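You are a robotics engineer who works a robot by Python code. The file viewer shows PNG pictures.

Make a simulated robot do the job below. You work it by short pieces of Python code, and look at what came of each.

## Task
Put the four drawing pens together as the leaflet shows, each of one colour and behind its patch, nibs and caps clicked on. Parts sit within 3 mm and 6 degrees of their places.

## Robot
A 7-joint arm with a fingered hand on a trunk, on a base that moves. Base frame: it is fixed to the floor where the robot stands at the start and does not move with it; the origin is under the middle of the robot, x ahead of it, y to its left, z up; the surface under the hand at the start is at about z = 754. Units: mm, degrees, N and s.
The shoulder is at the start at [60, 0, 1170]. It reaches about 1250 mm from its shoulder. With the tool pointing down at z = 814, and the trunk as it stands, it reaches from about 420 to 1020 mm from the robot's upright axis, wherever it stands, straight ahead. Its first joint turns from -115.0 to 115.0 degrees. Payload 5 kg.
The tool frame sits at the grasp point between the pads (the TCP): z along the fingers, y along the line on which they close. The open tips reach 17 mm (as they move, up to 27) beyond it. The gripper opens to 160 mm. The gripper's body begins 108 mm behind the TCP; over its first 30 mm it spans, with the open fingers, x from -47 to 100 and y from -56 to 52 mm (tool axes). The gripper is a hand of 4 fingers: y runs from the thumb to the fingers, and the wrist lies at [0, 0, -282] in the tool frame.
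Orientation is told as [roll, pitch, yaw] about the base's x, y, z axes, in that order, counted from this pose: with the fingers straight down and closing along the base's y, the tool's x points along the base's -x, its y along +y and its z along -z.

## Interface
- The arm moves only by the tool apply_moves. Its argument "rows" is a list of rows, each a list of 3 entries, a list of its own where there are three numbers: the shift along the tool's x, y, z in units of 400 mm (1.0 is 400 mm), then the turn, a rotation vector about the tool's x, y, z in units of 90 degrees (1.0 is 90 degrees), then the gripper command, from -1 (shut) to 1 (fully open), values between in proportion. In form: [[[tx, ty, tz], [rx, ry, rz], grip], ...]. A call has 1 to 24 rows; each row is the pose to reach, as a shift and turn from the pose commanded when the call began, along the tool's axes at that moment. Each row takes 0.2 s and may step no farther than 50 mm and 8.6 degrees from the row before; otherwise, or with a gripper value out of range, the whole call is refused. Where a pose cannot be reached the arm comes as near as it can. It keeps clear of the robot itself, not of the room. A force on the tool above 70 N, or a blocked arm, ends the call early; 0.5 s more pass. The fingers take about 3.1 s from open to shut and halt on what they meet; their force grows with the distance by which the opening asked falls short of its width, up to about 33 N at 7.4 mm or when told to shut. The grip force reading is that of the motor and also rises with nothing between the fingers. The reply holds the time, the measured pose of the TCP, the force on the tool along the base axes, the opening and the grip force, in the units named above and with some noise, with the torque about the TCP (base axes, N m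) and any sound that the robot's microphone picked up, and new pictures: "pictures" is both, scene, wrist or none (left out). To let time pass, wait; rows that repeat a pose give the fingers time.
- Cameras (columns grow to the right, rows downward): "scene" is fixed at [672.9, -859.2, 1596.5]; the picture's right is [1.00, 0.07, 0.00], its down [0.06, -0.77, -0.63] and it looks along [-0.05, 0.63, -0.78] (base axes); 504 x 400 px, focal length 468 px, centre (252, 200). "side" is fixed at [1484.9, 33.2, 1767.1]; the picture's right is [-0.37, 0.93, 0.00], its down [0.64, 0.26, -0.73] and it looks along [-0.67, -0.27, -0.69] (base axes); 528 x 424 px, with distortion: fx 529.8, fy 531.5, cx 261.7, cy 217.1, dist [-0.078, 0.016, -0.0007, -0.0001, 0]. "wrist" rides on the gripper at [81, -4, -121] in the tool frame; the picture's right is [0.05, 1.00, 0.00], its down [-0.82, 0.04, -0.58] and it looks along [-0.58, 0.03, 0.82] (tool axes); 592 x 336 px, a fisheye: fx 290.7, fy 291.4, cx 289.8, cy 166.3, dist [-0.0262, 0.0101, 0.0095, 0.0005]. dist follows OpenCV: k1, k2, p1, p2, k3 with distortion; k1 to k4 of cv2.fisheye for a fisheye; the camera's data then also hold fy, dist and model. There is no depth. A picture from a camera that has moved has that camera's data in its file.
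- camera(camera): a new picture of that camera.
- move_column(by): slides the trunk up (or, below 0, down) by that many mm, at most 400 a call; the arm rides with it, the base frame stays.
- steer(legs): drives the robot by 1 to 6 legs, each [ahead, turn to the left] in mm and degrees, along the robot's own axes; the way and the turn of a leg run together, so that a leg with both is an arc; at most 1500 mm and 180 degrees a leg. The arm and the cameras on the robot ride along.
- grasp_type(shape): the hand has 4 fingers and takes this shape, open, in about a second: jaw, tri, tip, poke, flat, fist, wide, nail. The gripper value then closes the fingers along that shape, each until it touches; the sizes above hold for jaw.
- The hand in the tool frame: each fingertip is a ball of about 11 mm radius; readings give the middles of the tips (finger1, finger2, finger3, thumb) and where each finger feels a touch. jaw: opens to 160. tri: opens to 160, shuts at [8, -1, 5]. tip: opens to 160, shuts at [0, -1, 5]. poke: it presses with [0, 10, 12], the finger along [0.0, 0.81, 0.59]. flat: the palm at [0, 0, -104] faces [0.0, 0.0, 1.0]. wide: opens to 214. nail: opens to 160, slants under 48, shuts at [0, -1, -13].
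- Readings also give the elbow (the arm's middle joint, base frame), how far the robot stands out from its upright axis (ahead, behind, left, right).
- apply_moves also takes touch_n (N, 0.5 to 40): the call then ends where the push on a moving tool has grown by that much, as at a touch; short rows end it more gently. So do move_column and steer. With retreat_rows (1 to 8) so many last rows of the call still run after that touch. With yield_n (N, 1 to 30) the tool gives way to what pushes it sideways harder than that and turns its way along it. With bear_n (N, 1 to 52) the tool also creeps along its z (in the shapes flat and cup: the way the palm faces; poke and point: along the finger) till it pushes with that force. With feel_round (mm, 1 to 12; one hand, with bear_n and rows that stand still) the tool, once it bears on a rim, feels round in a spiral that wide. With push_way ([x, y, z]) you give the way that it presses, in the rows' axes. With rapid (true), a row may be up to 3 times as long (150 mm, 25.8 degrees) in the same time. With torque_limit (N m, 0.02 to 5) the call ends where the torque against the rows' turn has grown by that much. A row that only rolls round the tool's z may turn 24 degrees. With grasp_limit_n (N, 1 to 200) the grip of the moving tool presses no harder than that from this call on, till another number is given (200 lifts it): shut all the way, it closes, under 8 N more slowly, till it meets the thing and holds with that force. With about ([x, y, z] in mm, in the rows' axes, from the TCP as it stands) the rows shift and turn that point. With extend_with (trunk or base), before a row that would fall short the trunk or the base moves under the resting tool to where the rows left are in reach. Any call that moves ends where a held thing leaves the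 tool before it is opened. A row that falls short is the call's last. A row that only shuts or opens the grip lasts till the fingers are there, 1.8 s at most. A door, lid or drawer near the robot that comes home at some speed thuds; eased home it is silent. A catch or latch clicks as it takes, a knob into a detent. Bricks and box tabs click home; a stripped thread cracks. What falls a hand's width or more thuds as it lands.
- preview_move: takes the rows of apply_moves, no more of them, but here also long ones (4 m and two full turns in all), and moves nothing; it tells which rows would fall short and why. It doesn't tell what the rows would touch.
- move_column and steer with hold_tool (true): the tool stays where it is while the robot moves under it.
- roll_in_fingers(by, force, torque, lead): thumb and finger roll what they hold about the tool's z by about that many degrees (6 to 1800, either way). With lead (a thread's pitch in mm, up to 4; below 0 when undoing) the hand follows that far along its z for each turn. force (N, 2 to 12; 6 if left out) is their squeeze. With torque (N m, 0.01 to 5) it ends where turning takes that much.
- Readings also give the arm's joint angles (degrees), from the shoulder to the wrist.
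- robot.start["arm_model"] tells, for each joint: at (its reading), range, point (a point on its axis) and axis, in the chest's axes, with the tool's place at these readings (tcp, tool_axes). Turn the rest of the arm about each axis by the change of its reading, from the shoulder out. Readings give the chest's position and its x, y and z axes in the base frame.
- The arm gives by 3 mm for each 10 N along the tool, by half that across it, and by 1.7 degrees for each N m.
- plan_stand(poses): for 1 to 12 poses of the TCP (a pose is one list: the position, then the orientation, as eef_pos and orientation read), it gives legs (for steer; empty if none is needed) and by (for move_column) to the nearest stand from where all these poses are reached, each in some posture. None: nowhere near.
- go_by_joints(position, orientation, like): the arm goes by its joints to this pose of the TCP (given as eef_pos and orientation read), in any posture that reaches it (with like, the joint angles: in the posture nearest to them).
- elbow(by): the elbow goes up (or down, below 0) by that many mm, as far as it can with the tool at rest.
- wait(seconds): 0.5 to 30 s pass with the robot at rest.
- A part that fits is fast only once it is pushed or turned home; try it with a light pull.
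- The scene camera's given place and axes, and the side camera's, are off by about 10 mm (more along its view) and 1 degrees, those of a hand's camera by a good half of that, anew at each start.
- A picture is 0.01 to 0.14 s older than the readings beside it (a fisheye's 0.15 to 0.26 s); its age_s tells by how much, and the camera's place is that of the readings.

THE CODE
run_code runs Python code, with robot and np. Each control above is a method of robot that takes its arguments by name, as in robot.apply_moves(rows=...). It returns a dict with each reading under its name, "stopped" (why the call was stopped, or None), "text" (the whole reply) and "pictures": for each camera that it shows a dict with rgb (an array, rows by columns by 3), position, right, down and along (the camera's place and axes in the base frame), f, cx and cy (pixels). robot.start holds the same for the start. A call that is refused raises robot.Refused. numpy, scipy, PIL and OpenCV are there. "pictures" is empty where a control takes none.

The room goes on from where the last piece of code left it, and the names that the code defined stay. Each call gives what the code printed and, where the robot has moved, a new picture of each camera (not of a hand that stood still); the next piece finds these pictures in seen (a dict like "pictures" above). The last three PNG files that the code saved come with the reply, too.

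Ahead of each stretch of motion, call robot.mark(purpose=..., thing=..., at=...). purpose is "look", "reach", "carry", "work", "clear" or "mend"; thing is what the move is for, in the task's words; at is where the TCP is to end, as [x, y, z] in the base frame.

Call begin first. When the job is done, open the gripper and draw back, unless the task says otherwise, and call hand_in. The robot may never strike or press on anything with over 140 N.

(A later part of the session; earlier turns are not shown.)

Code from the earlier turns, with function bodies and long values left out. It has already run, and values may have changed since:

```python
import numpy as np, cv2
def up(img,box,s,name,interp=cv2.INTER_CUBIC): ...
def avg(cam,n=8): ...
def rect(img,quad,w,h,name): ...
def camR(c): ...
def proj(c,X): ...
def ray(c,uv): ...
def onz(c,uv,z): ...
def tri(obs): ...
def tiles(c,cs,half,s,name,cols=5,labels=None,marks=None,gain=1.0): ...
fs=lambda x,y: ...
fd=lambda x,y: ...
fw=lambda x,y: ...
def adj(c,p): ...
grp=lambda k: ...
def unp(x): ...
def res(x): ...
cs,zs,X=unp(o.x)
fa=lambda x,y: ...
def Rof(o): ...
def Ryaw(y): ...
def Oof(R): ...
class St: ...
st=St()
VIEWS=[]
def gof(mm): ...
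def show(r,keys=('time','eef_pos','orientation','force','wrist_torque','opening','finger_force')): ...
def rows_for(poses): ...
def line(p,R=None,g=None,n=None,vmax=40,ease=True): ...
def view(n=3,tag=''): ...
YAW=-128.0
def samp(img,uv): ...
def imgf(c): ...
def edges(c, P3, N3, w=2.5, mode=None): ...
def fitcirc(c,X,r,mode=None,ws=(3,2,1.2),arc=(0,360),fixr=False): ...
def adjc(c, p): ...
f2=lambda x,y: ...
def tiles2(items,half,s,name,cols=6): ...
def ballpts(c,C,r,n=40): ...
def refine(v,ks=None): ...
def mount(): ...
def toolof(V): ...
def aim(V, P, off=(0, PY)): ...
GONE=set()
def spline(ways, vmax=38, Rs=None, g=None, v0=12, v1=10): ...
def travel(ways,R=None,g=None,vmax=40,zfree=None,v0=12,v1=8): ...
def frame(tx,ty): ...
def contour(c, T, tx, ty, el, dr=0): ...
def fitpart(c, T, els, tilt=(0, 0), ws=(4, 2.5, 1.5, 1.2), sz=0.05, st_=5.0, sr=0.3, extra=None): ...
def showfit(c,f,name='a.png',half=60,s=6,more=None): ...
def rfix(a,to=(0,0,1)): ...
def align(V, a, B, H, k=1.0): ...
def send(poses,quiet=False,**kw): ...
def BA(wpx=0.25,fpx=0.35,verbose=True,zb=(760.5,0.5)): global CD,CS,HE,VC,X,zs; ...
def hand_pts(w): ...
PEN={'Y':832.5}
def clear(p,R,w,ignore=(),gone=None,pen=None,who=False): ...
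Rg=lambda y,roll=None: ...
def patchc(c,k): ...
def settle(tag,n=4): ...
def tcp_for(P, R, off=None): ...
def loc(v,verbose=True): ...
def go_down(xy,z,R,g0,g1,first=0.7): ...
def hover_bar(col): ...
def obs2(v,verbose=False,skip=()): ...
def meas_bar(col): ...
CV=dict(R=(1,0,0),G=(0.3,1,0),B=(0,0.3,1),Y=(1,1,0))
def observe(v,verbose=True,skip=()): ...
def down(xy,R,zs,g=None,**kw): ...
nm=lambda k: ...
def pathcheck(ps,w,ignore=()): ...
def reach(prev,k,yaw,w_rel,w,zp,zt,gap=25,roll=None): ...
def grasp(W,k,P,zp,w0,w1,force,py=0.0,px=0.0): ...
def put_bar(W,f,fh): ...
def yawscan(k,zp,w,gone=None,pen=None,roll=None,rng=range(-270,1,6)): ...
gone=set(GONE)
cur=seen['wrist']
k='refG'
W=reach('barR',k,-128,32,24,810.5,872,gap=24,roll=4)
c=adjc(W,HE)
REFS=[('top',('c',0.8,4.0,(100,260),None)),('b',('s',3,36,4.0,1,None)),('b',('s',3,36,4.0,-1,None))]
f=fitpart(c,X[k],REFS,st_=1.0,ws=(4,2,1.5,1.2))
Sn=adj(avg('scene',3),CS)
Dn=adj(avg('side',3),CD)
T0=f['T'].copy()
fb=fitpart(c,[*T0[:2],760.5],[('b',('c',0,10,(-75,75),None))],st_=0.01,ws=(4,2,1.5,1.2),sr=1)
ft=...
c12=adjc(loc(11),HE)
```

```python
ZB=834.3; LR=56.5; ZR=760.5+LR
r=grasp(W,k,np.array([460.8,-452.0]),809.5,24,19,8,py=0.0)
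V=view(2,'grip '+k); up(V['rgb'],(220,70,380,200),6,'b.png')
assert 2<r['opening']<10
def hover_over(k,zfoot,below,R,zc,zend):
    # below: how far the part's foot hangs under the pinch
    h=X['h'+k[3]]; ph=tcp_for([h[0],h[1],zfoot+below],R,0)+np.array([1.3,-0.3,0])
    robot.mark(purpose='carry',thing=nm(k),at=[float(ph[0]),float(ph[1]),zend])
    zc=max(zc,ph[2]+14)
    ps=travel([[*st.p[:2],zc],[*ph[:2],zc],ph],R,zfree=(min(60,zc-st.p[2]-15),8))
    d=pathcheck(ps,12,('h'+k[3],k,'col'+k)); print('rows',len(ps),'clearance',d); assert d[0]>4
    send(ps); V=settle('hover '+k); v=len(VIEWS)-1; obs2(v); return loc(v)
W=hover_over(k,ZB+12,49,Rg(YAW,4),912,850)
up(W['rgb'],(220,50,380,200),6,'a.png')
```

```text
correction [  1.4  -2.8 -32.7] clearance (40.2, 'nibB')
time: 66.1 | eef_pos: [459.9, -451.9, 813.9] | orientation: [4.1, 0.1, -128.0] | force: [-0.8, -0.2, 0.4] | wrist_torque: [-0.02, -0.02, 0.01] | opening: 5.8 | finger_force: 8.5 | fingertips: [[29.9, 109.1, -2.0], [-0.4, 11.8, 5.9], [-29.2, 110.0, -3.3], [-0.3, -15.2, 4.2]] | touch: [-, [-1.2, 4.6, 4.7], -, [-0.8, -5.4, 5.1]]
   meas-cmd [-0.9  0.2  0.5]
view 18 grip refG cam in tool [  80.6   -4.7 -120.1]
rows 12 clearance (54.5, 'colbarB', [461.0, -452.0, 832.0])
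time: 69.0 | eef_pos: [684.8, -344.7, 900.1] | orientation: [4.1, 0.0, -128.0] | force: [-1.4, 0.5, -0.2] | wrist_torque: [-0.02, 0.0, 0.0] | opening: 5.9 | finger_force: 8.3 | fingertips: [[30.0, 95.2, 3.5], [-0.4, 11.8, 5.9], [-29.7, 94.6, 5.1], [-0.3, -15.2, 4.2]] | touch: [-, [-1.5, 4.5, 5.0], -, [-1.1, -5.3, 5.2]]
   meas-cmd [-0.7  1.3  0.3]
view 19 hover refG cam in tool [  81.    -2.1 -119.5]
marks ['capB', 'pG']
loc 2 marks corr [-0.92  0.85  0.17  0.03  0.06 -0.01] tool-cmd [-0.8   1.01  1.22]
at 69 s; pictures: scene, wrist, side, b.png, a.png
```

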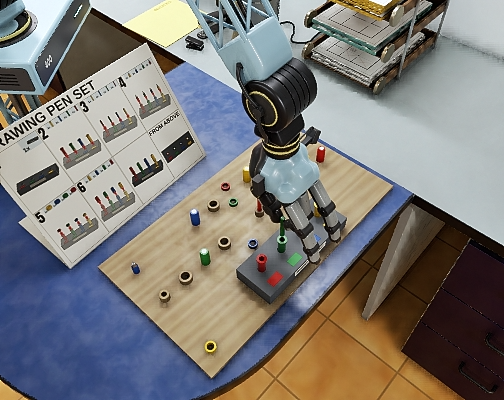

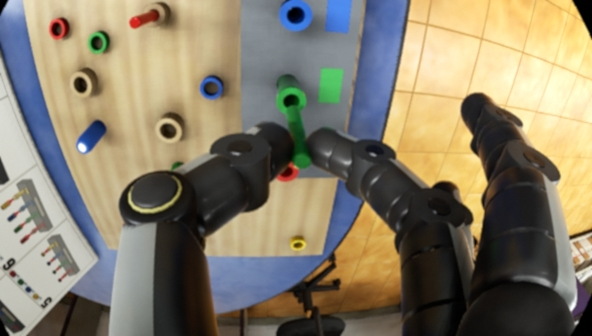

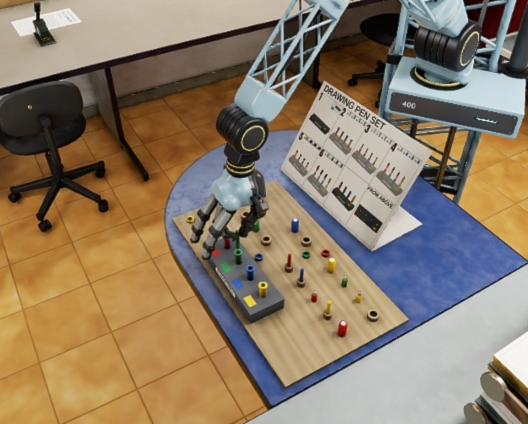

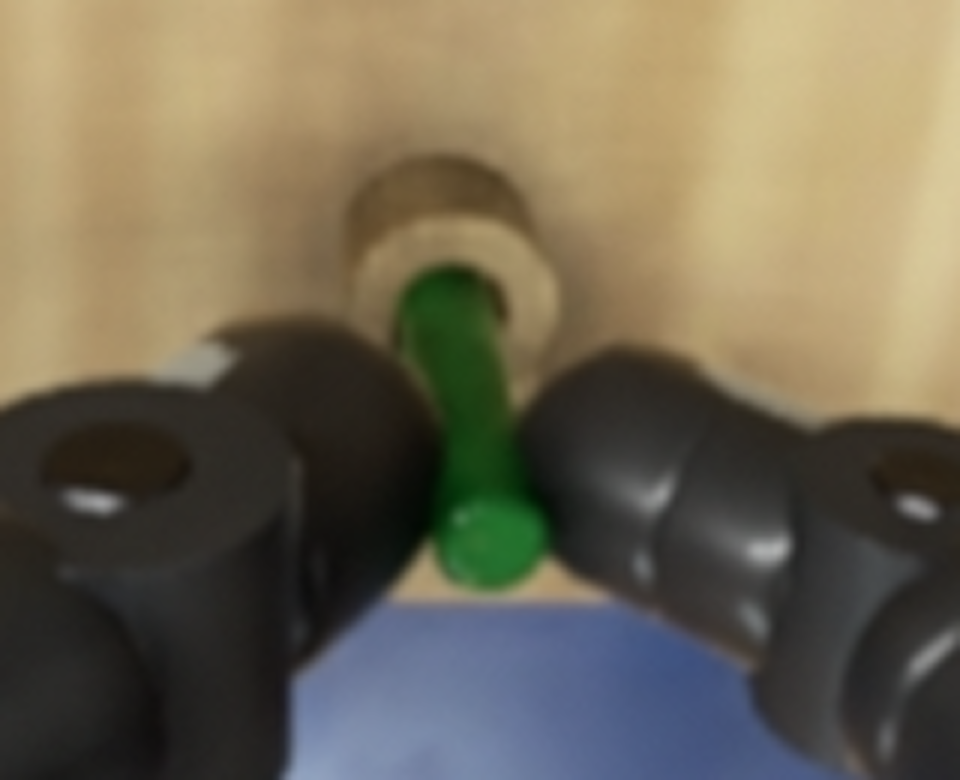

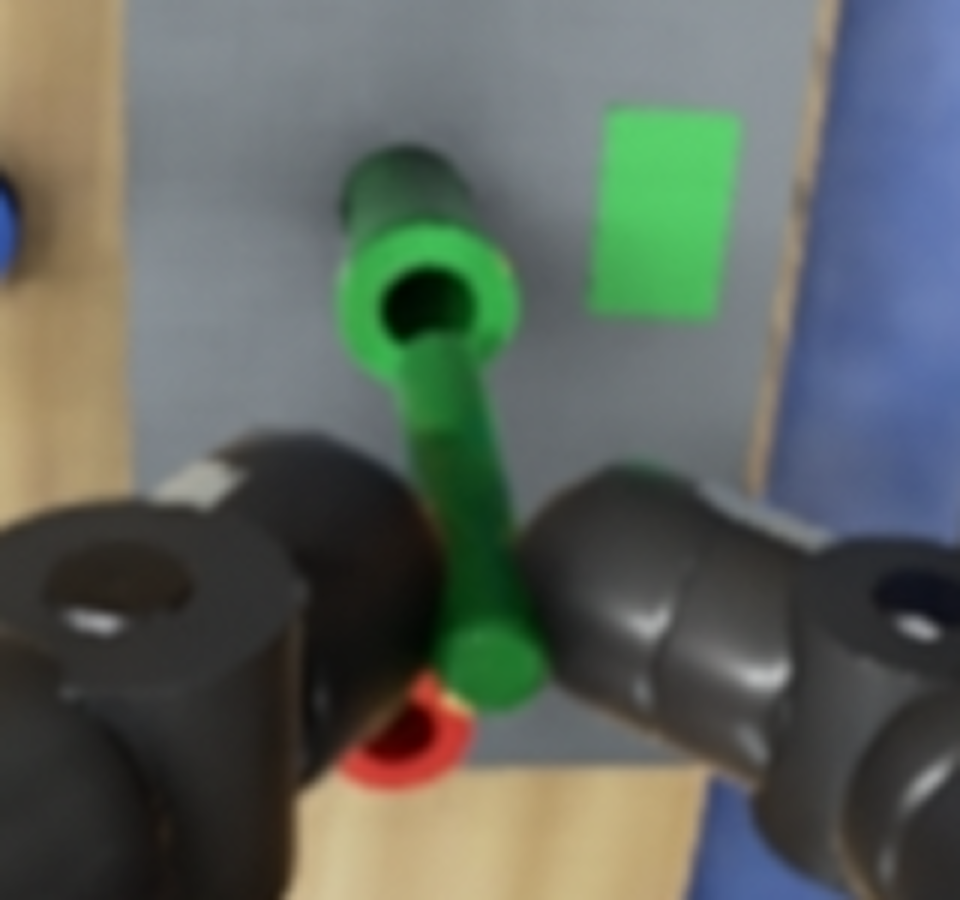

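```python
def bartop(c,col,z=None,inner=(-115,115),outer=(-125,125)):
    els=[('fl',('c',0,10.15,(55,outer[1]),None)),('fl',('c',0,10.15,(outer[0],-55),None))]
    if inner: els.append(('bore',('c',0,5.4,inner,(1,1,1))))
    return fitpart(c,[*X['h'+col][:2],z or ZB],els,st_=0.01,ws=(4,2,1.5,1.2),sr=0.15)
def meas_ref(W,col,ztop=-3.0):
    c=adjc(W,HE); pt,Rt=toolof(W)
    fh=bartop(c,col); print('bore-hole',(fh['T']-X['h'+col]).round(2),fh['dr'],fh['rms'])
    els=[('top',('c',0.6,4.4,(80,280),None)),('b',('s',22,44,4.25,1,None)),('b',('s',20,44,4.25,-1,None)),('bot',('c',LR,3.4,(-45,45),tuple(-np.array(CV[col]))))]
    f=fitpart(c,pt+Rt@np.array([-.5,0,ztop]),els,ws=(5,3,1.5,1.2),sr=0.2)
    B=f['T']-LR*f['a']; print('top',(Rt.T@(f['T']-pt)).round(2),'foot',(Rt.T@(B-pt)).round(2),f['tilt'].round(2),f['dr'],f['rms'],'target-foot',(fh['T']-B).round(2))
    showfit(c,f,more=fh['m'],half=50,s=7); return f,B,fh['T']
f,B,H=meas_ref(W,'G')
```

```text
bore-hole [ 0.69  0.08 35.99] {'bore': -0.02, 'fl': -0.04} [0.14, 0.11, 0.06]
top [-1.73  1.12 -2.92] foot [-0.57 -3.43 53.38] [-0.28 -1.31] {'b': -0.12, 'bot': 0.07, 'top': -0.46} [0.11, 0.09, 0.08, 0.11] target-foot [  0.51  -0.19 -13.22]
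at 69 s; pictures: a.png
```

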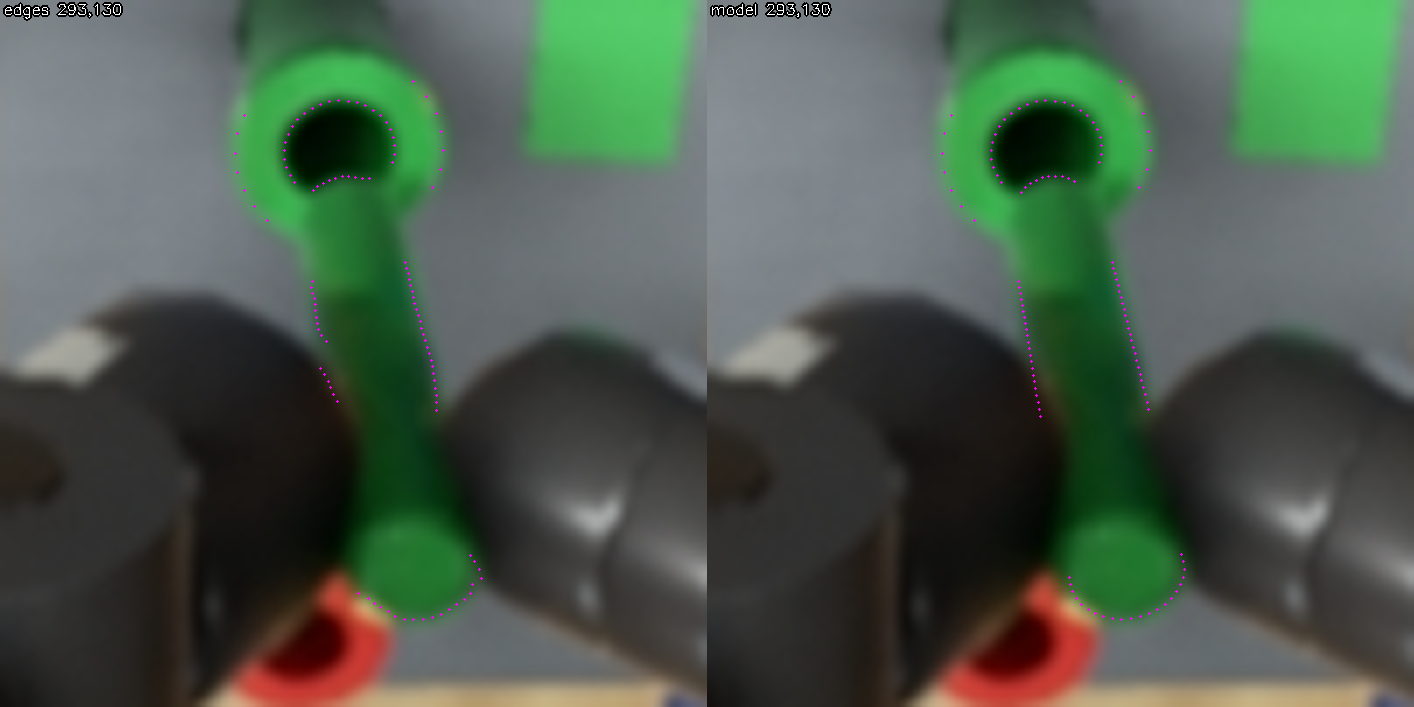

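```python
def put_ref(W,f,B,H,dmax=40):
    Rn,xy,z0=align(W,f['a'],B,H,k=0.7); print(Oof(Rn).round(1),(xy-st.p[:2]).round(1),z0)
    r=down(xy,Rn,[z0+8,z0+3]+list(np.arange(z0-2,z0-dmax+6,-5))+[z0-dmax+4,z0-dmax+2,z0-dmax],touch_n=2.5)
    print('depth',z0-r['eef_pos'][2]); return z0-r['eef_pos'][2]
d=put_ref(W,f,B,H)
V=view(2,'in '+k); up(V['rgb'],(220,70,380,220),6,'a.png')
```

```text
[   4.4   -0.8 -128. ] [0.7 0.7] 886.5556945057563
time: 72.5 | eef_pos: [685.2, -345.0, 849.6] | orientation: [4.2, -0.9, -128.0] | force: [-0.5, 0.0, 0.7] | wrist_torque: [0.01, 0.04, -0.01] | opening: 6.1 | finger_force: 7.8 | fingertips: [[30.0, 95.2, 3.5], [-0.4, 11.8, 5.9], [-29.7, 94.6, 5.1], [-0.3, -15.2, 4.2]] | touch: [-, [-1.1, 5.5, 6.1], -, [-1.2, -4.8, 4.8]] | stopped in row 12: the force on the tool changed by as much as was asked; the commanded pose now lies on the row's line, as far along as the tool got
   meas-cmd [-1.   0.4  0. ]
depth 36.95569450575624
view 20 in refG cam in tool [  81.    -4.  -120.7]
at 72 s; pictures: scene, wrist, side, a.png
```

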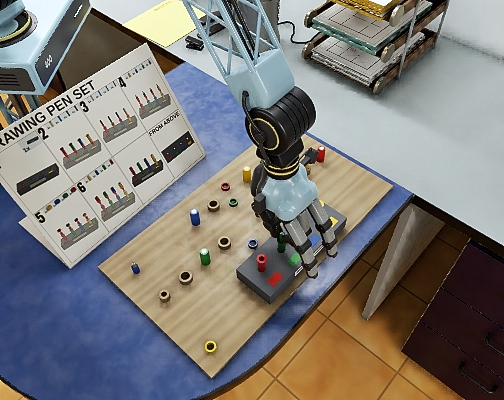

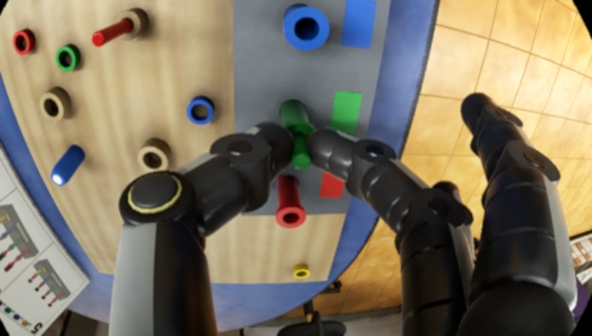

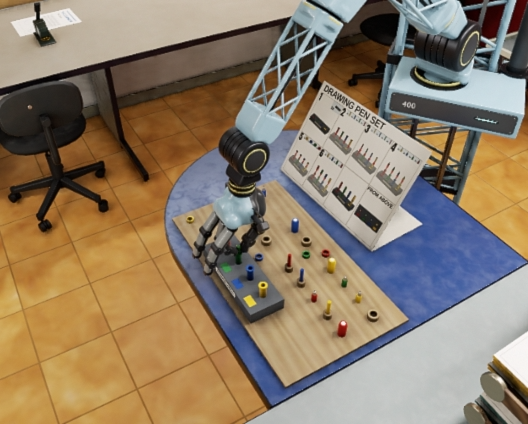

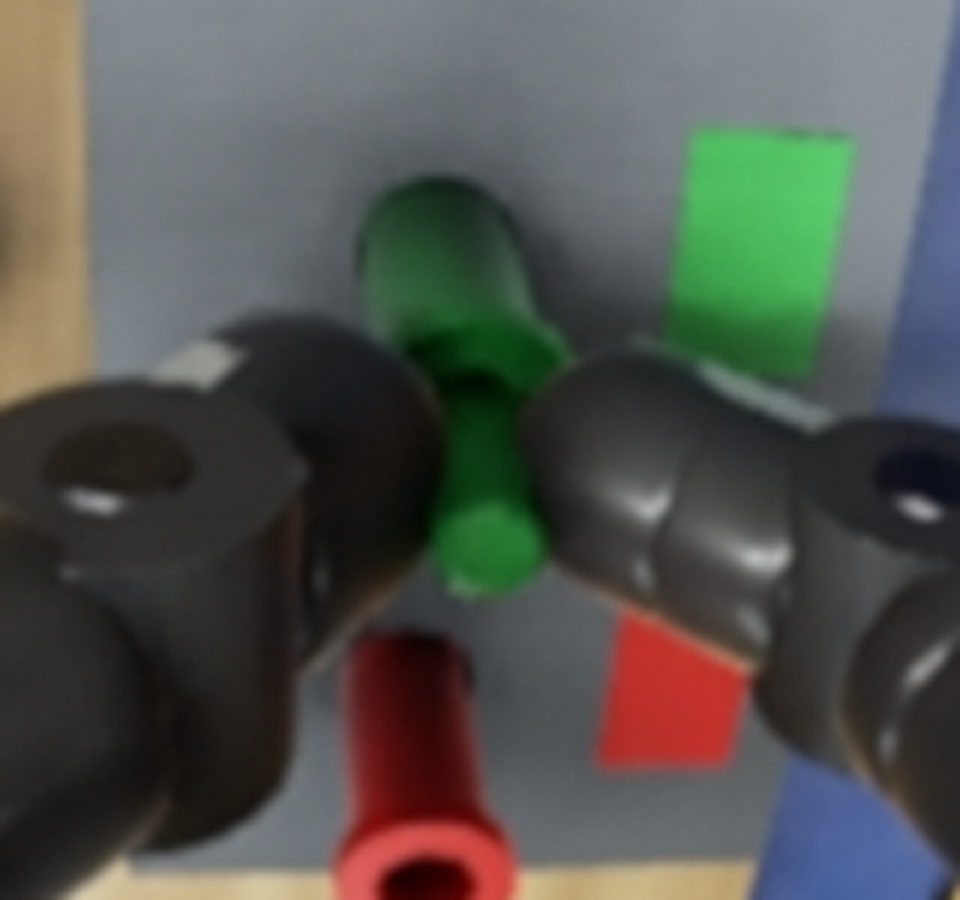

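```python
PEN['G']=854
k='refY'; X[k][2]=ZR; W=reach('refG',k,-124,22,24,809.5,885,gap=24,roll=4)
REFS=[('top',('c',0.6,4.3,(100,260),None)),('b',('s',3,34,4.25,1,None)),('b',('s',3,34,4.25,-1,None))]
c=adjc(W,HE); f=fitpart(c,X[k],REFS,st_=1.0,ws=(5,3,1.5,1.2)); print(f['T']-X[k],f['tilt'],f['dr'],f['rms'])
showfit(c,f,half=40,s=6)
def pens(name='b.png',n=3,zlines=()):
    global Sn,Dn
    Sn=adj(avg('scene',n),CS); Dn=adj(avg('side',n),CD); it=[]
    for cc in (Sn,Dn):
        for c_ in 'RGBY':
            it.append((cc,proj(cc,[*X['h'+c_][:2],838])[0],c_,np.vstack([proj(cc,[*X['h'+c_][:2],z]) for z in zlines]) if len(zlines) else None))
    tiles2(it,20,9,name,4)
pens(zlines=(834.3,844.3,854.3))
```

```text
rows 11 clearance (36.3, 'penB', [696.0, -294.0, 885.0])
time: 77.1 | eef_pos: [734.9, -97.8, 847.3] | orientation: [4.1, 0.2, -123.9] | force: [1.1, 0.5, 0.9] | wrist_torque: [-0.03, 0.0, 0.02] | opening: 23.6 | finger_force: 0.1 | fingertips: [[29.8, 124.6, -15.2], [-0.5, 22.4, 5.8], [-29.4, 124.5, -15.3], [0.3, -25.1, 3.9]]
   meas-cmd [-0.6  1.1  1.8]
view 21 pre refY cam in tool [  79.8   -4.3 -121.4]
marks ['capR']
loc 1 marks corr [ 0.67  0.31 -1.44  0.01  0.   -0.  ] tool-cmd [-1.22  0.65  2.15]
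[-6.09885011e-01 -2.94122249e-01  2.63552166e-04] [-0.10196666  0.49937515] {'b': 0.65, 'top': 0.2} [0.16, 0.21, 0.05]
at 78 s; pictures: scene, wrist, side, a.png, b.png
```

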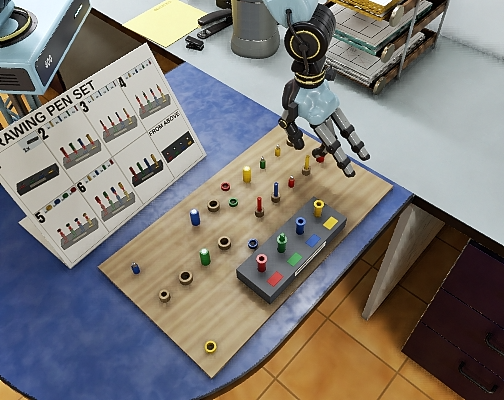

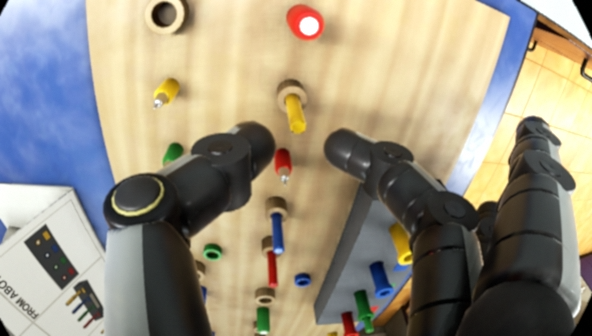

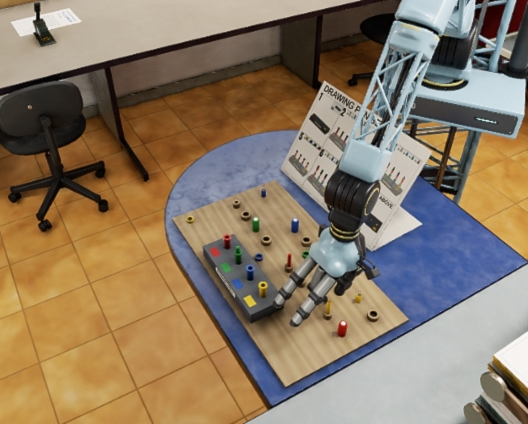

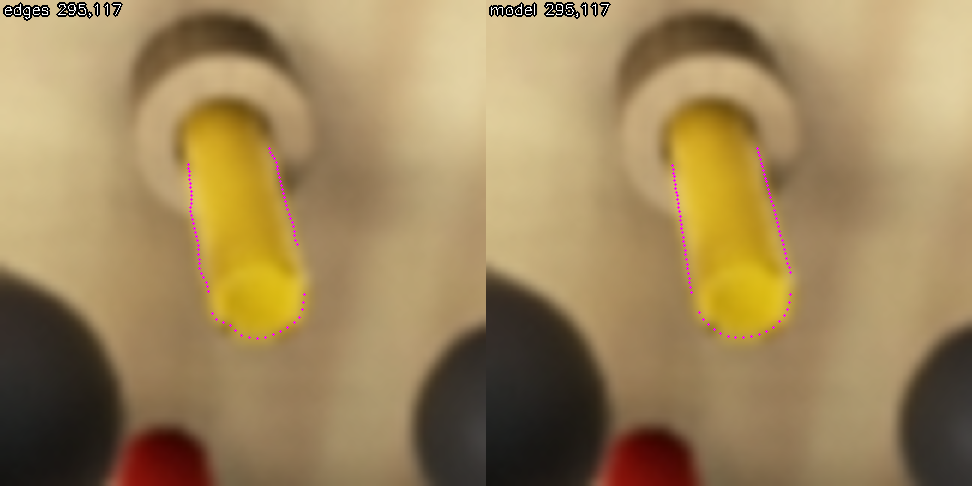

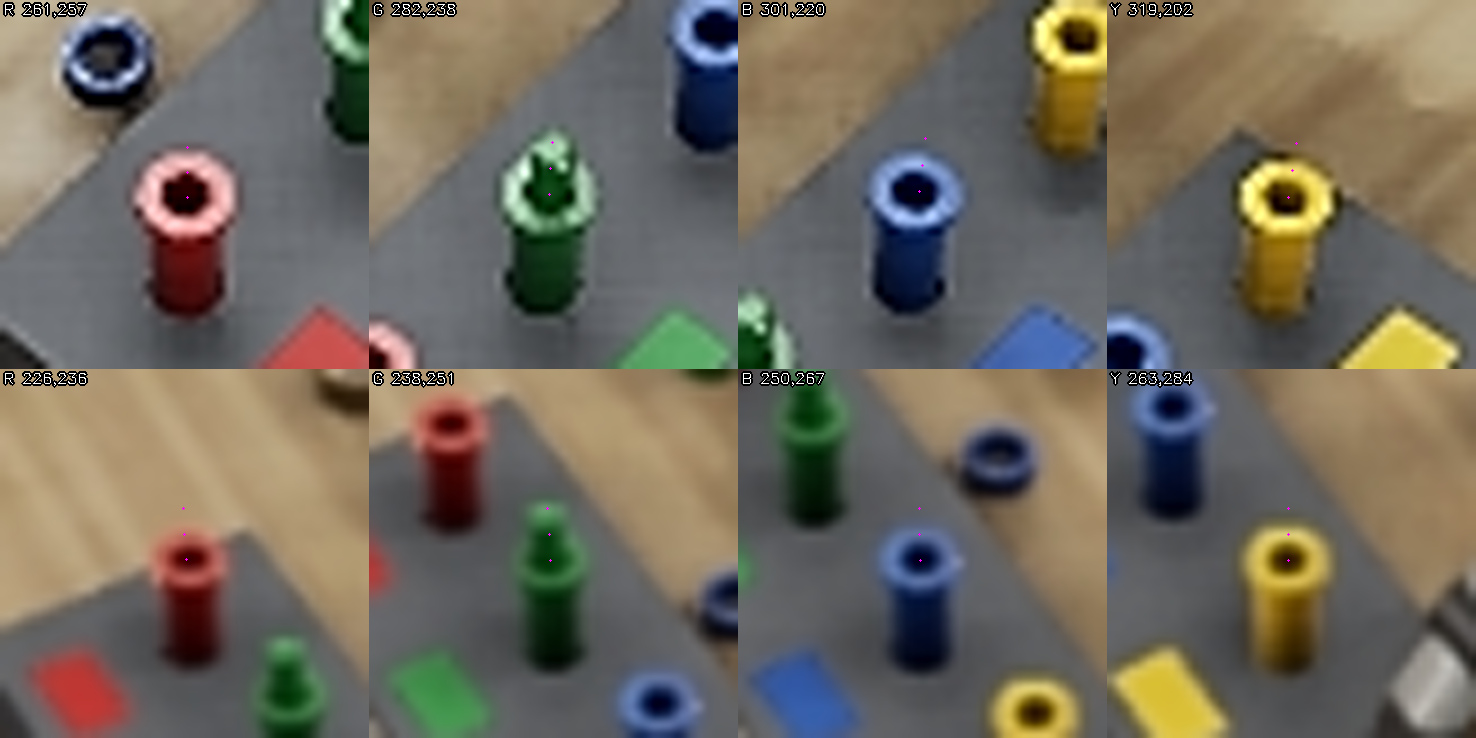

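```python
ZPR=810.5
r=grasp(W,k,f['T'],ZPR,24,19,8,py=0.0)
assert 2<r['opening']<10
W=hover_over(k,ZB+12,50,Rg(YAW,4),915,850)
f,B,H=meas_ref(W,'Y',-2.0)
```

```text
correction [  0.9  -1.2 -32.6] clearance (36.8, 'holder')
time: 80.2 | eef_pos: [735.0, -99.1, 813.3] | orientation: [4.1, 0.2, -123.9] | force: [-1.0, 0.4, 0.1] | wrist_torque: [0.01, 0.02, 0.01] | opening: 6.1 | finger_force: 7.9 | fingertips: [[29.8, 110.5, -3.8], [-0.8, 12.1, 6.2], [-30.5, 110.7, -3.6], [0.1, -15.7, 4.0]] | touch: [-, [-1.1, 2.5, 5.2], -, [0.5, -6.6, 4.3]]
   meas-cmd [-1.4  1.   0.5]
rows 10 clearance (41.8, 'capR', [736.0, -100.0, 830.0])
time: 82.6 | eef_pos: [759.0, -250.4, 902.9] | orientation: [3.7, 0.0, -127.9] | force: [0.0, -0.7, 0.0] | wrist_torque: [0.02, 0.0, -0.02] | opening: 6.1 | finger_force: 8.1 | fingertips: [[30.5, 94.9, 4.1], [-0.8, 12.1, 6.2], [-30.2, 96.9, 3.1], [0.1, -15.7, 4.0]] | touch: [-, [-0.3, 4.1, 4.6], -, [1.1, -6.7, 4.2]]
   meas-cmd [-0.5  1.4  2.1]
view 22 hover refY cam in tool [  80.    -4.3 -121.2]
marks ['pR', 'pG', 'pY']
loc 3 marks corr [-0.09 -0.18 -0.67 -0.    0.02 -0.01] tool-cmd [-1.55  0.99  3.23]
bore-hole [-0.09 -0.05 35.99] {'bore': -0.13, 'fl': 0.29} [0.13, 0.07, 0.05]
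top [-1.22 -0.49 -2.04] foot [-0.45 -3.75 54.36] [-1.09 -0.38] {'b': 0.69, 'bot': 0.0, 'top': 0.47} [0.17, 0.1, 0.21, 0.14] target-foot [  0.58  -0.72 -15.23]
at 83 s; pictures: scene, wrist, side, a.png
```

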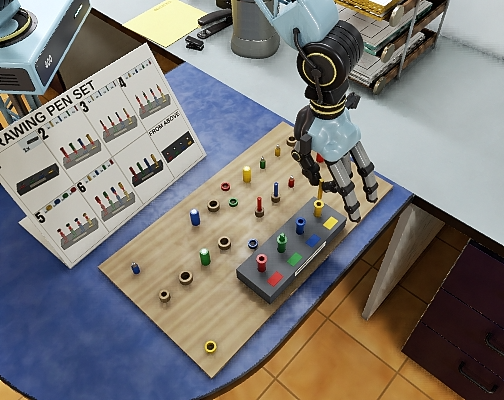

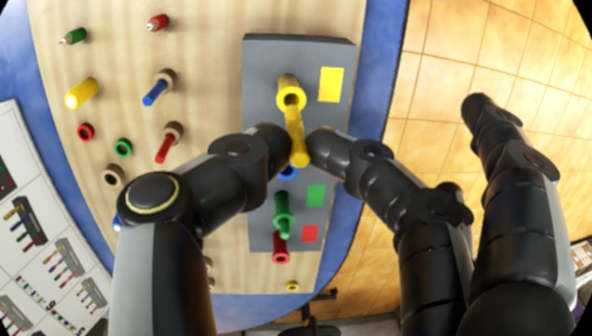

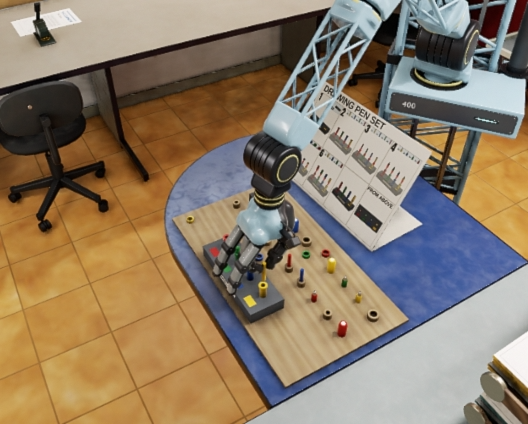

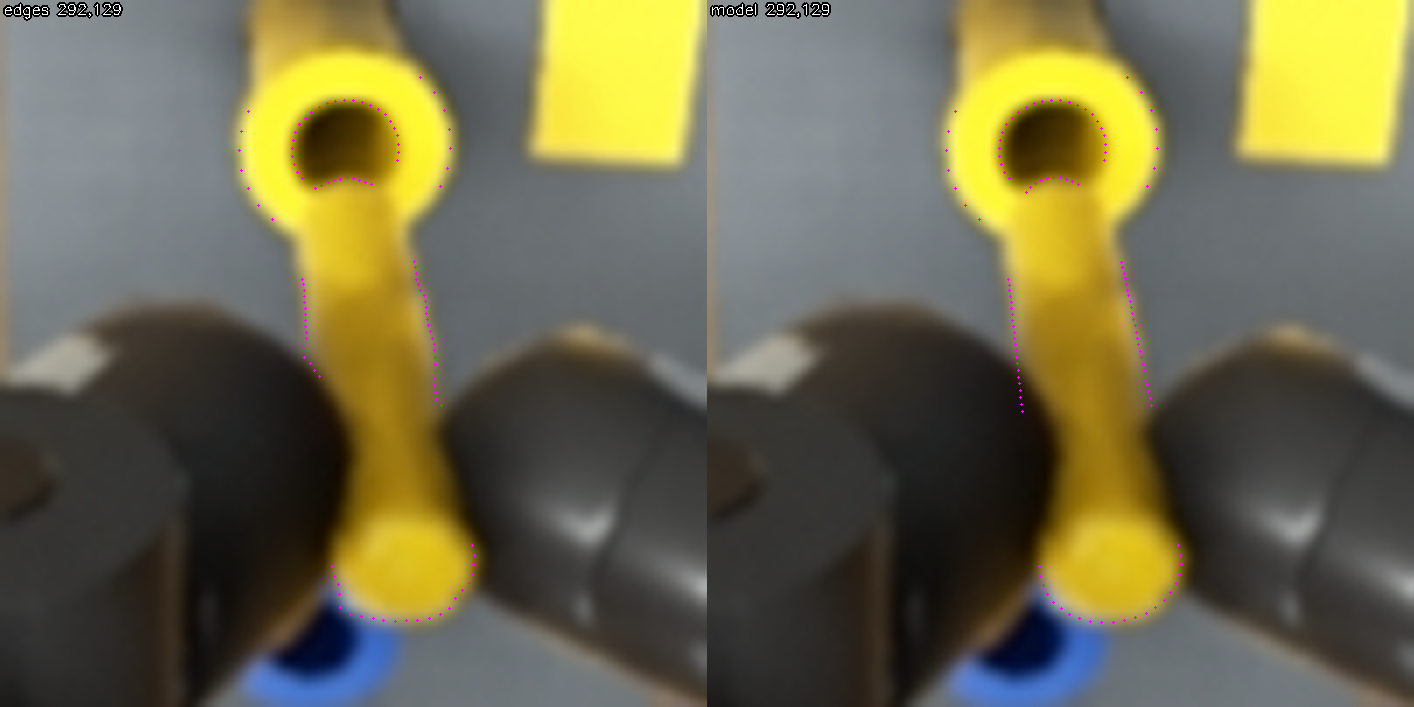

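```python
d=put_ref(W,f,B,H,41)
PEN['Y']=853; PEN['G']=853
for order in (('refR','refB'),('refB','refR')):
    gone=set(GONE); pen=dict(PEN)
    for kk in order:
        print(kk,yawscan(kk,810.5,22,gone,pen,roll=4,rng=range(-270,-29,5))); gone.add(kk); pen[kk[3]]=853
```

```text
[   3.6   -0.7 -128. ] [ 1.3 -0.5] 885.554632818936
time: 86.1 | eef_pos: [760.2, -251.2, 849.5] | orientation: [3.5, -0.4, -127.9] | force: [0.5, 0.3, 1.3] | wrist_torque: [-0.03, 0.0, -0.01] | opening: 6.3 | finger_force: 7.5 | fingertips: [[30.5, 94.9, 4.1], [0.3, 11.4, 6.0], [-30.2, 96.9, 3.1], [0.1, -15.7, 4.0]] | touch: [-, [-0.6, 3.9, 5.5], -, [1.2, -5.8, 4.1]] | stopped in row 12: the force on the tool changed by as much as was asked; the commanded pose now lies on the row's line, as far along as the tool got
   meas-cmd [-0.7  1.1  0. ]
depth 36.05463281893606
refR -270:20 -265:22 -260:19 -255:16 -250:13 -245:10 -240:7 -235:5 -230:3 -225:2 -220:1 -215:1 -210:2 -205:3 -200:5 -195:8 -190:6 -185:4 -180:-1 -175:-10 -170:-12 -165:-12 -160:-2 -155:-1 -150:-9 -145:-12 -140:-12 -135:-8 -130:1 -125:3 -120:-7 -115:-12 -110:-12 -105:-10 -100:-2 -95:-1 -90:-12 -85:-12 -80:-10 -75:-0 -70:5 -65:6 -60:8 -55:5 -50:3 -45:1 -40:0 -35:0 -30:1
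refB -270:14 -265:21 -260:23 -255:21 -250:20 -245:18 -240:17 -235:16 -230:15 -225:14 -220:14 -215:14 -210:14 -205:15 -200:13 -195:9 -190:6 -185:4 -180:3 -175:-5 -170:-9 -165:-8 -160:-5 -155:3 -150:-6 -145:-12 -140:-12 -135:-12 -130:-3 -125:4 -120:-3 -115:-12 -110:-12 -105:-12 -100:-5 -95:3 -90:4 -85:4 -80:6 -75:9 -70:14 -65:20 -60:20 -55:19 -50:18 -45:17 -40:17 -35:17 -30:17
refB -270:14 -265:21 -260:21 -255:17 -250:14 -245:11 -240:8 -235:5 -230:3 -225:1 -220:0 -215:0 -210:1 -205:3 -200:5 -195:8 -190:6 -185:4 -180:3 -175:-5 -170:-9 -165:-8 -160:-5 -155:3 -150:-6 -145:-12 -140:-12 -135:-12 -130:-3 -125:4 -120:-3 -115:-12 -110:-12 -105:-12 -100:-5 -95:3 -90:4 -85:4 -80:6 -75:9 -70:13 -65:10 -60:7 -55:5 -50:3 -45:2 -40:1 -35:1 -30:2
refR -270:20 -265:23 -260:26 -255:26 -250:24 -245:20 -240:20 -235:22 -230:26 -225:26 -220:26 -215:26 -210:26 -205:19 -200:13 -195:9 -190:6 -185:4 -180:-1 -175:-10 -170:-12 -165:-12 -160:-2 -155:-1 -150:-10 -145:-12 -140:-12 -135:-8 -130:1 -125:3 -120:-7 -115:-12 -110:-12 -105:-11 -100:-2 -95:-1 -90:-12 -85:-12 -80:-10 -75:-0 -70:5 -65:6 -60:9 -55:9 -50:10 -45:14 -40:20 -35:19 -30:13
at 86 s; pictures: scene, wrist, side
```

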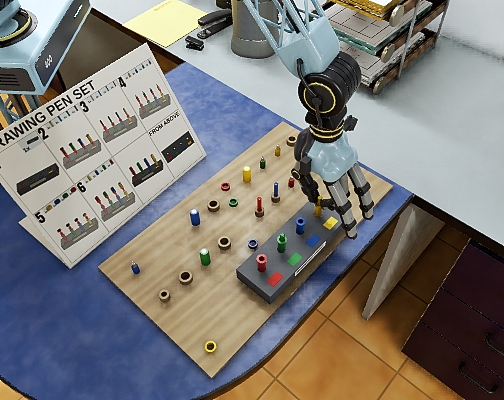

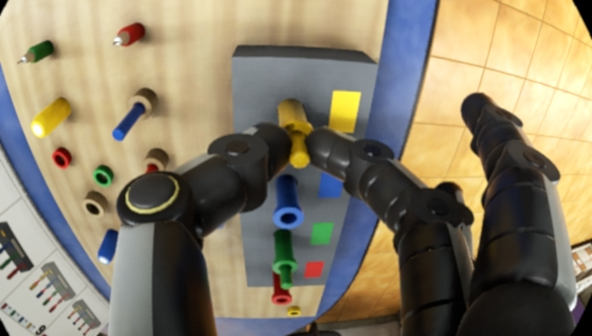

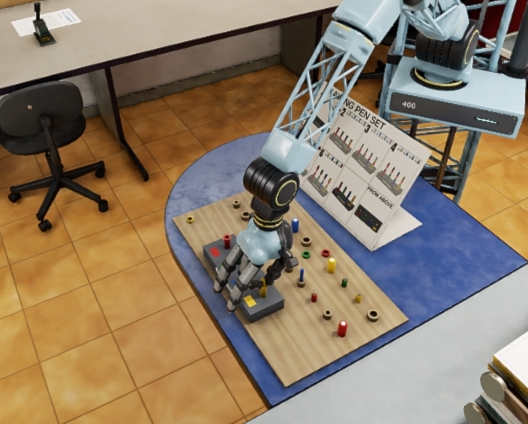

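```python
def rebase(v,gain=0.7):
    # bookkeeping only: shift my record of the commanded height toward what the pictures say
    W=loc(v,False); dz=gain*((toolof(W)[0]-VIEWS[v]['cmd'][0])[2]-0.3)
    st.p=st.p+[0,0,dz]; VIEWS[v]['cmd']=(VIEWS[v]['cmd'][0]+[0,0,dz],VIEWS[v]['cmd'][1]); return loc(v)
def do_ref(prev,k,yaw):
    global W,f,B,H
    X[k][2]=ZR; reach(prev,k,yaw,22,24,ZPR,885,gap=24,roll=4); W=rebase(len(VIEWS)-1)
    c=adjc(W,HE); f=fitpart(c,X[k],REFS,st_=1.0,ws=(5,3,1.5,1.2)); print((f['T']-X[k]).round(2),f['tilt'].round(2),f['dr'],f['rms'])
    showfit(c,f,'b.png',half=40,s=6)
    assert np.linalg.norm(f['T']-X[k])<3 and max(f['rms'])<0.35
    r=grasp(W,k,f['T'],ZPR,24,19,8,py=0.0); assert 2<r['opening']<10
    W=hover_over(k,ZB+12,50,Rg(YAW,4),922,850)
    f,B,H=meas_ref(W,k[3],-2.0)
do_ref('refY','refB',-70)
```

```text
rows 10 clearance (26.0, 'refR', [666.0, -188.0, 845.0])
time: 90.4 | eef_pos: [665.8, -186.4, 843.9] | orientation: [3.9, 0.2, -69.9] | force: [-0.8, 0.9, -0.3] | wrist_torque: [-0.02, 0.01, 0.01] | opening: 24.8 | finger_force: 0.1 | fingertips: [[30.0, 120.3, -9.5], [-1.0, 22.2, 5.4], [-30.5, 125.4, -15.4], [0.4, -25.1, 3.8]]
   meas-cmd [-0.1  1.1 -1.6]
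view 23 pre refB cam in tool [  81.9   -5.1 -120.7]
marks ['capR', 'capG', 'capB', 'pR']
loc 4 marks corr [-0.08  0.46 -0.5  -0.01  0.03  0.09] tool-cmd [-0.39  0.54 -0.4 ]
loc 4 marks corr [-0.08  0.46 -0.53 -0.02  0.03  0.09] tool-cmd [-0.39  0.54  0.07]
[ 0.54 -0.83 -0.  ] [-0.19 -0.03] {'b': -0.07, 'top': 0.02} [0.11, 0.22, 0.11]
correction [  1.3  -1.2 -30.1] clearance (12.1, 'refR')
time: 93.6 | eef_pos: [666.8, -187.8, 814.4] | orientation: [3.9, 0.2, -70.1] | force: [-0.2, -0.4, -0.1] | wrist_torque: [0.02, -0.01, -0.03] | opening: 5.2 | finger_force: 8.1 | fingertips: [[30.0, 109.5, -3.0], [0.4, 11.7, 5.8], [-29.8, 110.1, -3.3], [-0.3, -14.8, 3.6]] | touch: [-, [-0.3, 3.7, 6.1], -, [-1.3, -5.3, 4.5]]
   meas-cmd [-0.5  1.  -0.5]
rows 13 clearance (21.2, 'refR', [667.0, -189.0, 831.0])
time: 96.9 | eef_pos: [721.4, -298.7, 900.4] | orientation: [3.9, 0.0, -127.7] | force: [-0.3, -0.1, -0.5] | wrist_torque: [-0.01, -0.01, 0.04] | opening: 5.2 | finger_force: 8.3 | fingertips: [[29.9, 95.4, 5.1], [0.4, 11.7, 5.8], [-30.0, 95.3, 4.6], [-0.3, -14.8, 3.6]] | touch: [-, [0.2, 3.9, 5.5], -, [-1.0, -4.7, 4.2]]
   meas-cmd [-1.1  0.3 -0.4]
view 24 hover refB cam in tool [  81.3   -4.6 -121.1]
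marks ['pR', 'pB']
loc 2 marks corr [ 0.29 -0.26 -0.51  0.    0.01 -0.  ] tool-cmd [-1.39  0.81  0.78]
bore-hole [-0.63 -0.13 35.99] {'bore': -0.11, 'fl': 0.07} [0.08, 0.08, 0.11]
top [-1.05  0.7  -1.95] foot [ 0.09 -4.44 54.3 ] [ 0.27 -1.73] {'b': -0.04, 'bot': 0.08, 'top': -0.28} [0.11, 0.11, 0.24, 0.21] target-foot [  0.18  -1.36 -12.79]
at 97 s; pictures: scene, wrist, side, b.png, a.png
```

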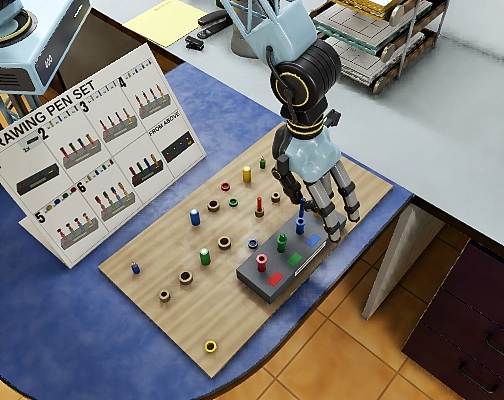

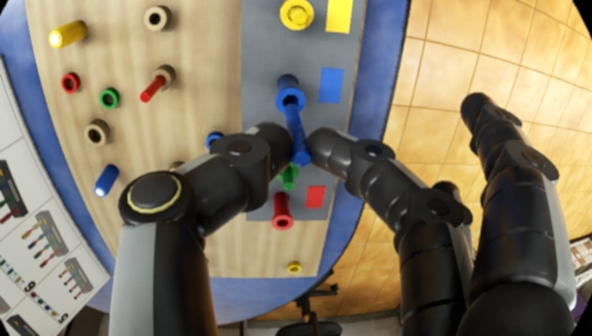

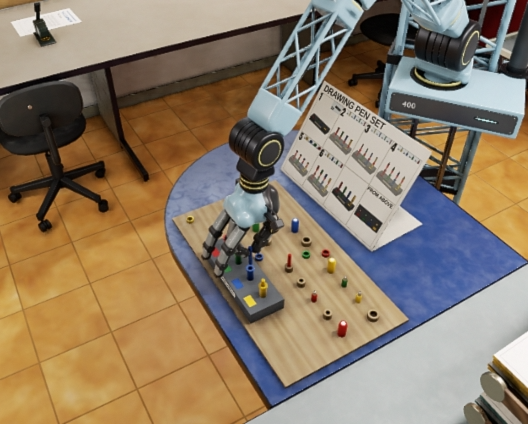

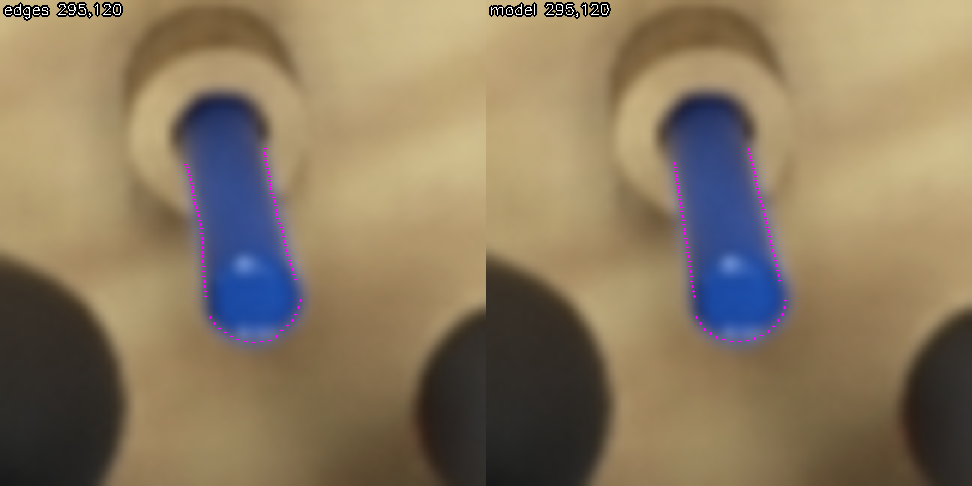

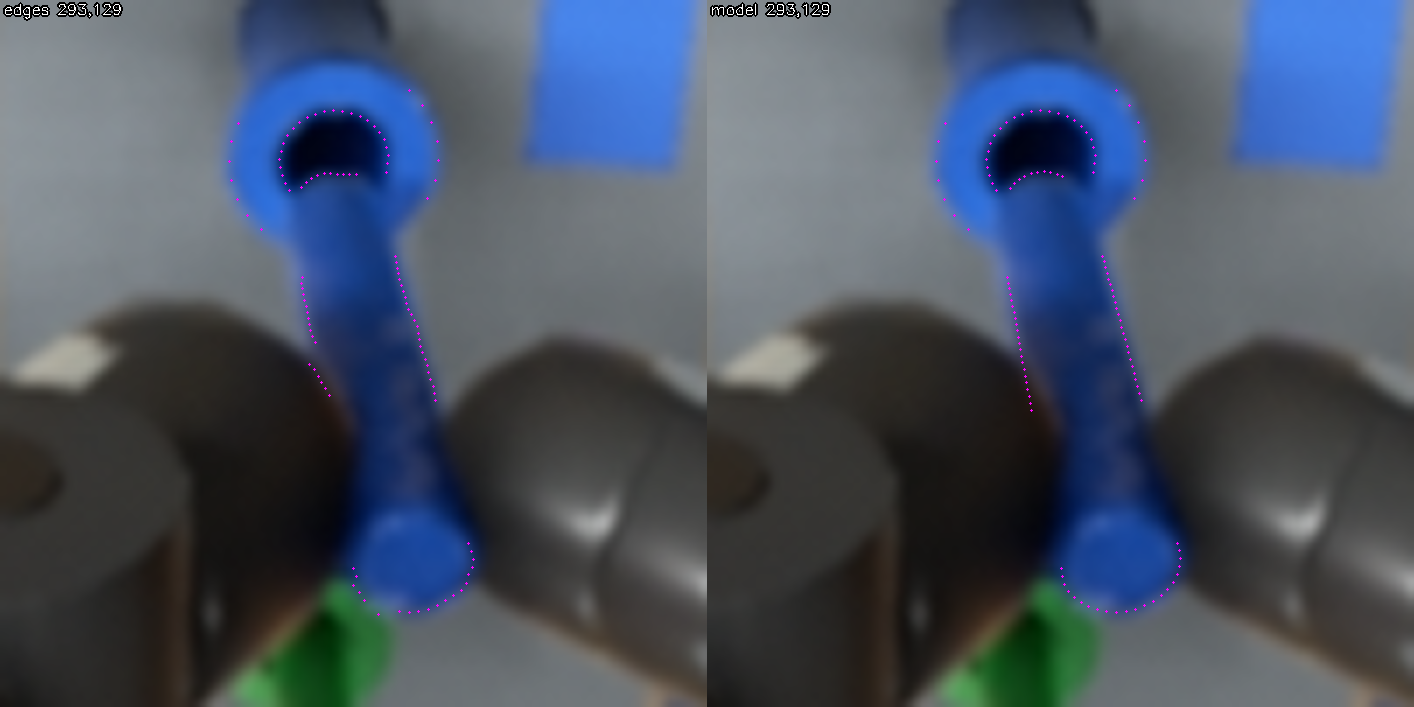

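```python
d=put_ref(W,f,B,H,41); assert d>34
PEN['B']=853
do_ref('refB','refR',-207)
```

```text
[   4.9   -0.8 -128. ] [-0.  -0.2] 887.9952365555869
time: 100.5 | eef_pos: [721.8, -298.2, 850.3] | orientation: [4.8, -0.8, -128.0] | force: [0.7, -0.2, 1.8] | wrist_torque: [0.0, 0.0, 0.02] | opening: 5.2 | finger_force: 8.0 | fingertips: [[29.9, 95.4, 5.1], [0.4, 11.7, 5.8], [-30.0, 95.3, 4.6], [-0.3, -14.8, 3.6]] | touch: [-, [-0.3, 4.6, 5.6], -, [-1.0, -5.4, 5.3]] | stopped in row 12: the force on the tool changed by as much as was asked; the commanded pose now lies on the row's line, as far along as the tool got
   meas-cmd [-0.7  1.   0. ]
depth 37.695236555586916
rows 13 clearance (17.4, 'penG', [636.0, -233.0, 876.0])
time: 105.2 | eef_pos: [631.8, -229.6, 845.0] | orientation: [3.8, -0.1, 152.7] | force: [-1.3, -0.5, -0.2] | wrist_torque: [0.0, -0.01, -0.01] | opening: 23.9 | finger_force: 0.1 | fingertips: [[29.6, 124.2, -14.7], [-0.8, 22.2, 5.7], [-29.4, 124.3, -14.5], [-0.5, -24.4, 3.8]]
   meas-cmd [-0.8  1.  -0.5]
view 25 pre refR cam in tool [  81.2   -2.6 -119.8]
marks []
loc 0 marks corr [ 0.25 -0.41 -0.07  0.    0.    0.  ] tool-cmd [-0.4   0.67  0.1 ]
loc 0 marks corr [ 0.25 -0.41 -0.12  0.    0.    0.  ] tool-cmd [-0.4   0.67  0.19]
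[ 0.56 -1.46  0.  ] [ 0.09 -0.13] {'b': -0.03, 'top': 0.1} [0.07, 0.07, 0.06]
correction [  0.8  -2.5 -30.5] clearance (19.6, 'holder')
time: 108.4 | eef_pos: [632.0, -231.0, 814.0] | orientation: [3.8, 0.0, 152.9] | force: [-0.2, 0.5, 0.1] | wrist_torque: [0.02, 0.03, 0.01] | opening: 7.4 | finger_force: 8.2 | fingertips: [[29.3, 112.2, -4.8], [0.7, 12.4, 6.1], [-29.7, 112.3, -4.3], [0.3, -16.1, 2.4]] | touch: [-, [-0.3, 3.2, 5.0], -, [-0.6, -5.7, 3.8]]
   meas-cmd [-1.4  2.  -0.8]
rows 17 clearance (28.3, 'holder', [633.0, -233.0, 828.0])
time: 112.2 | eef_pos: [648.2, -393.7, 901.3] | orientation: [4.1, 0.1, -128.0] | force: [-0.2, 0.0, -0.5] | wrist_torque: [0.0, 0.02, -0.01] | opening: 7.3 | finger_force: 8.0 | fingertips: [[29.5, 95.3, 4.4], [0.7, 12.4, 6.1], [-30.6, 95.0, 4.9], [0.3, -16.1, 2.4]] | touch: [-, [-0.4, 2.8, 4.8], -, [-0.8, -5.5, 4.4]]
   meas-cmd [-0.4 -0.6  0.5]
view 26 hover refR cam in tool [  82.4   -5.2 -120.8]
marks ['capG', 'capB', 'pR']
loc 3 marks corr [-0.84 -0.43 -0.21 -0.    0.03 -0.04] tool-cmd [-1.53  1.18  1.65]
bore-hole [-0.07  0.73 35.99] {'bore': -0.07, 'fl': -0.02} [0.16, 0.13, 0.08]
top [-0.74 -0.35 -2.03] foot [ 0.45 -4.   54.34] [-1.18 -0.9 ] {'b': 0.05, 'bot': 0.01, 'top': -0.21} [0.14, 0.15, 0.07, 0.15] target-foot [  0.09  -0.96 -13.65]
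at 113 s; pictures: scene, wrist, side, b.png, a.png
```

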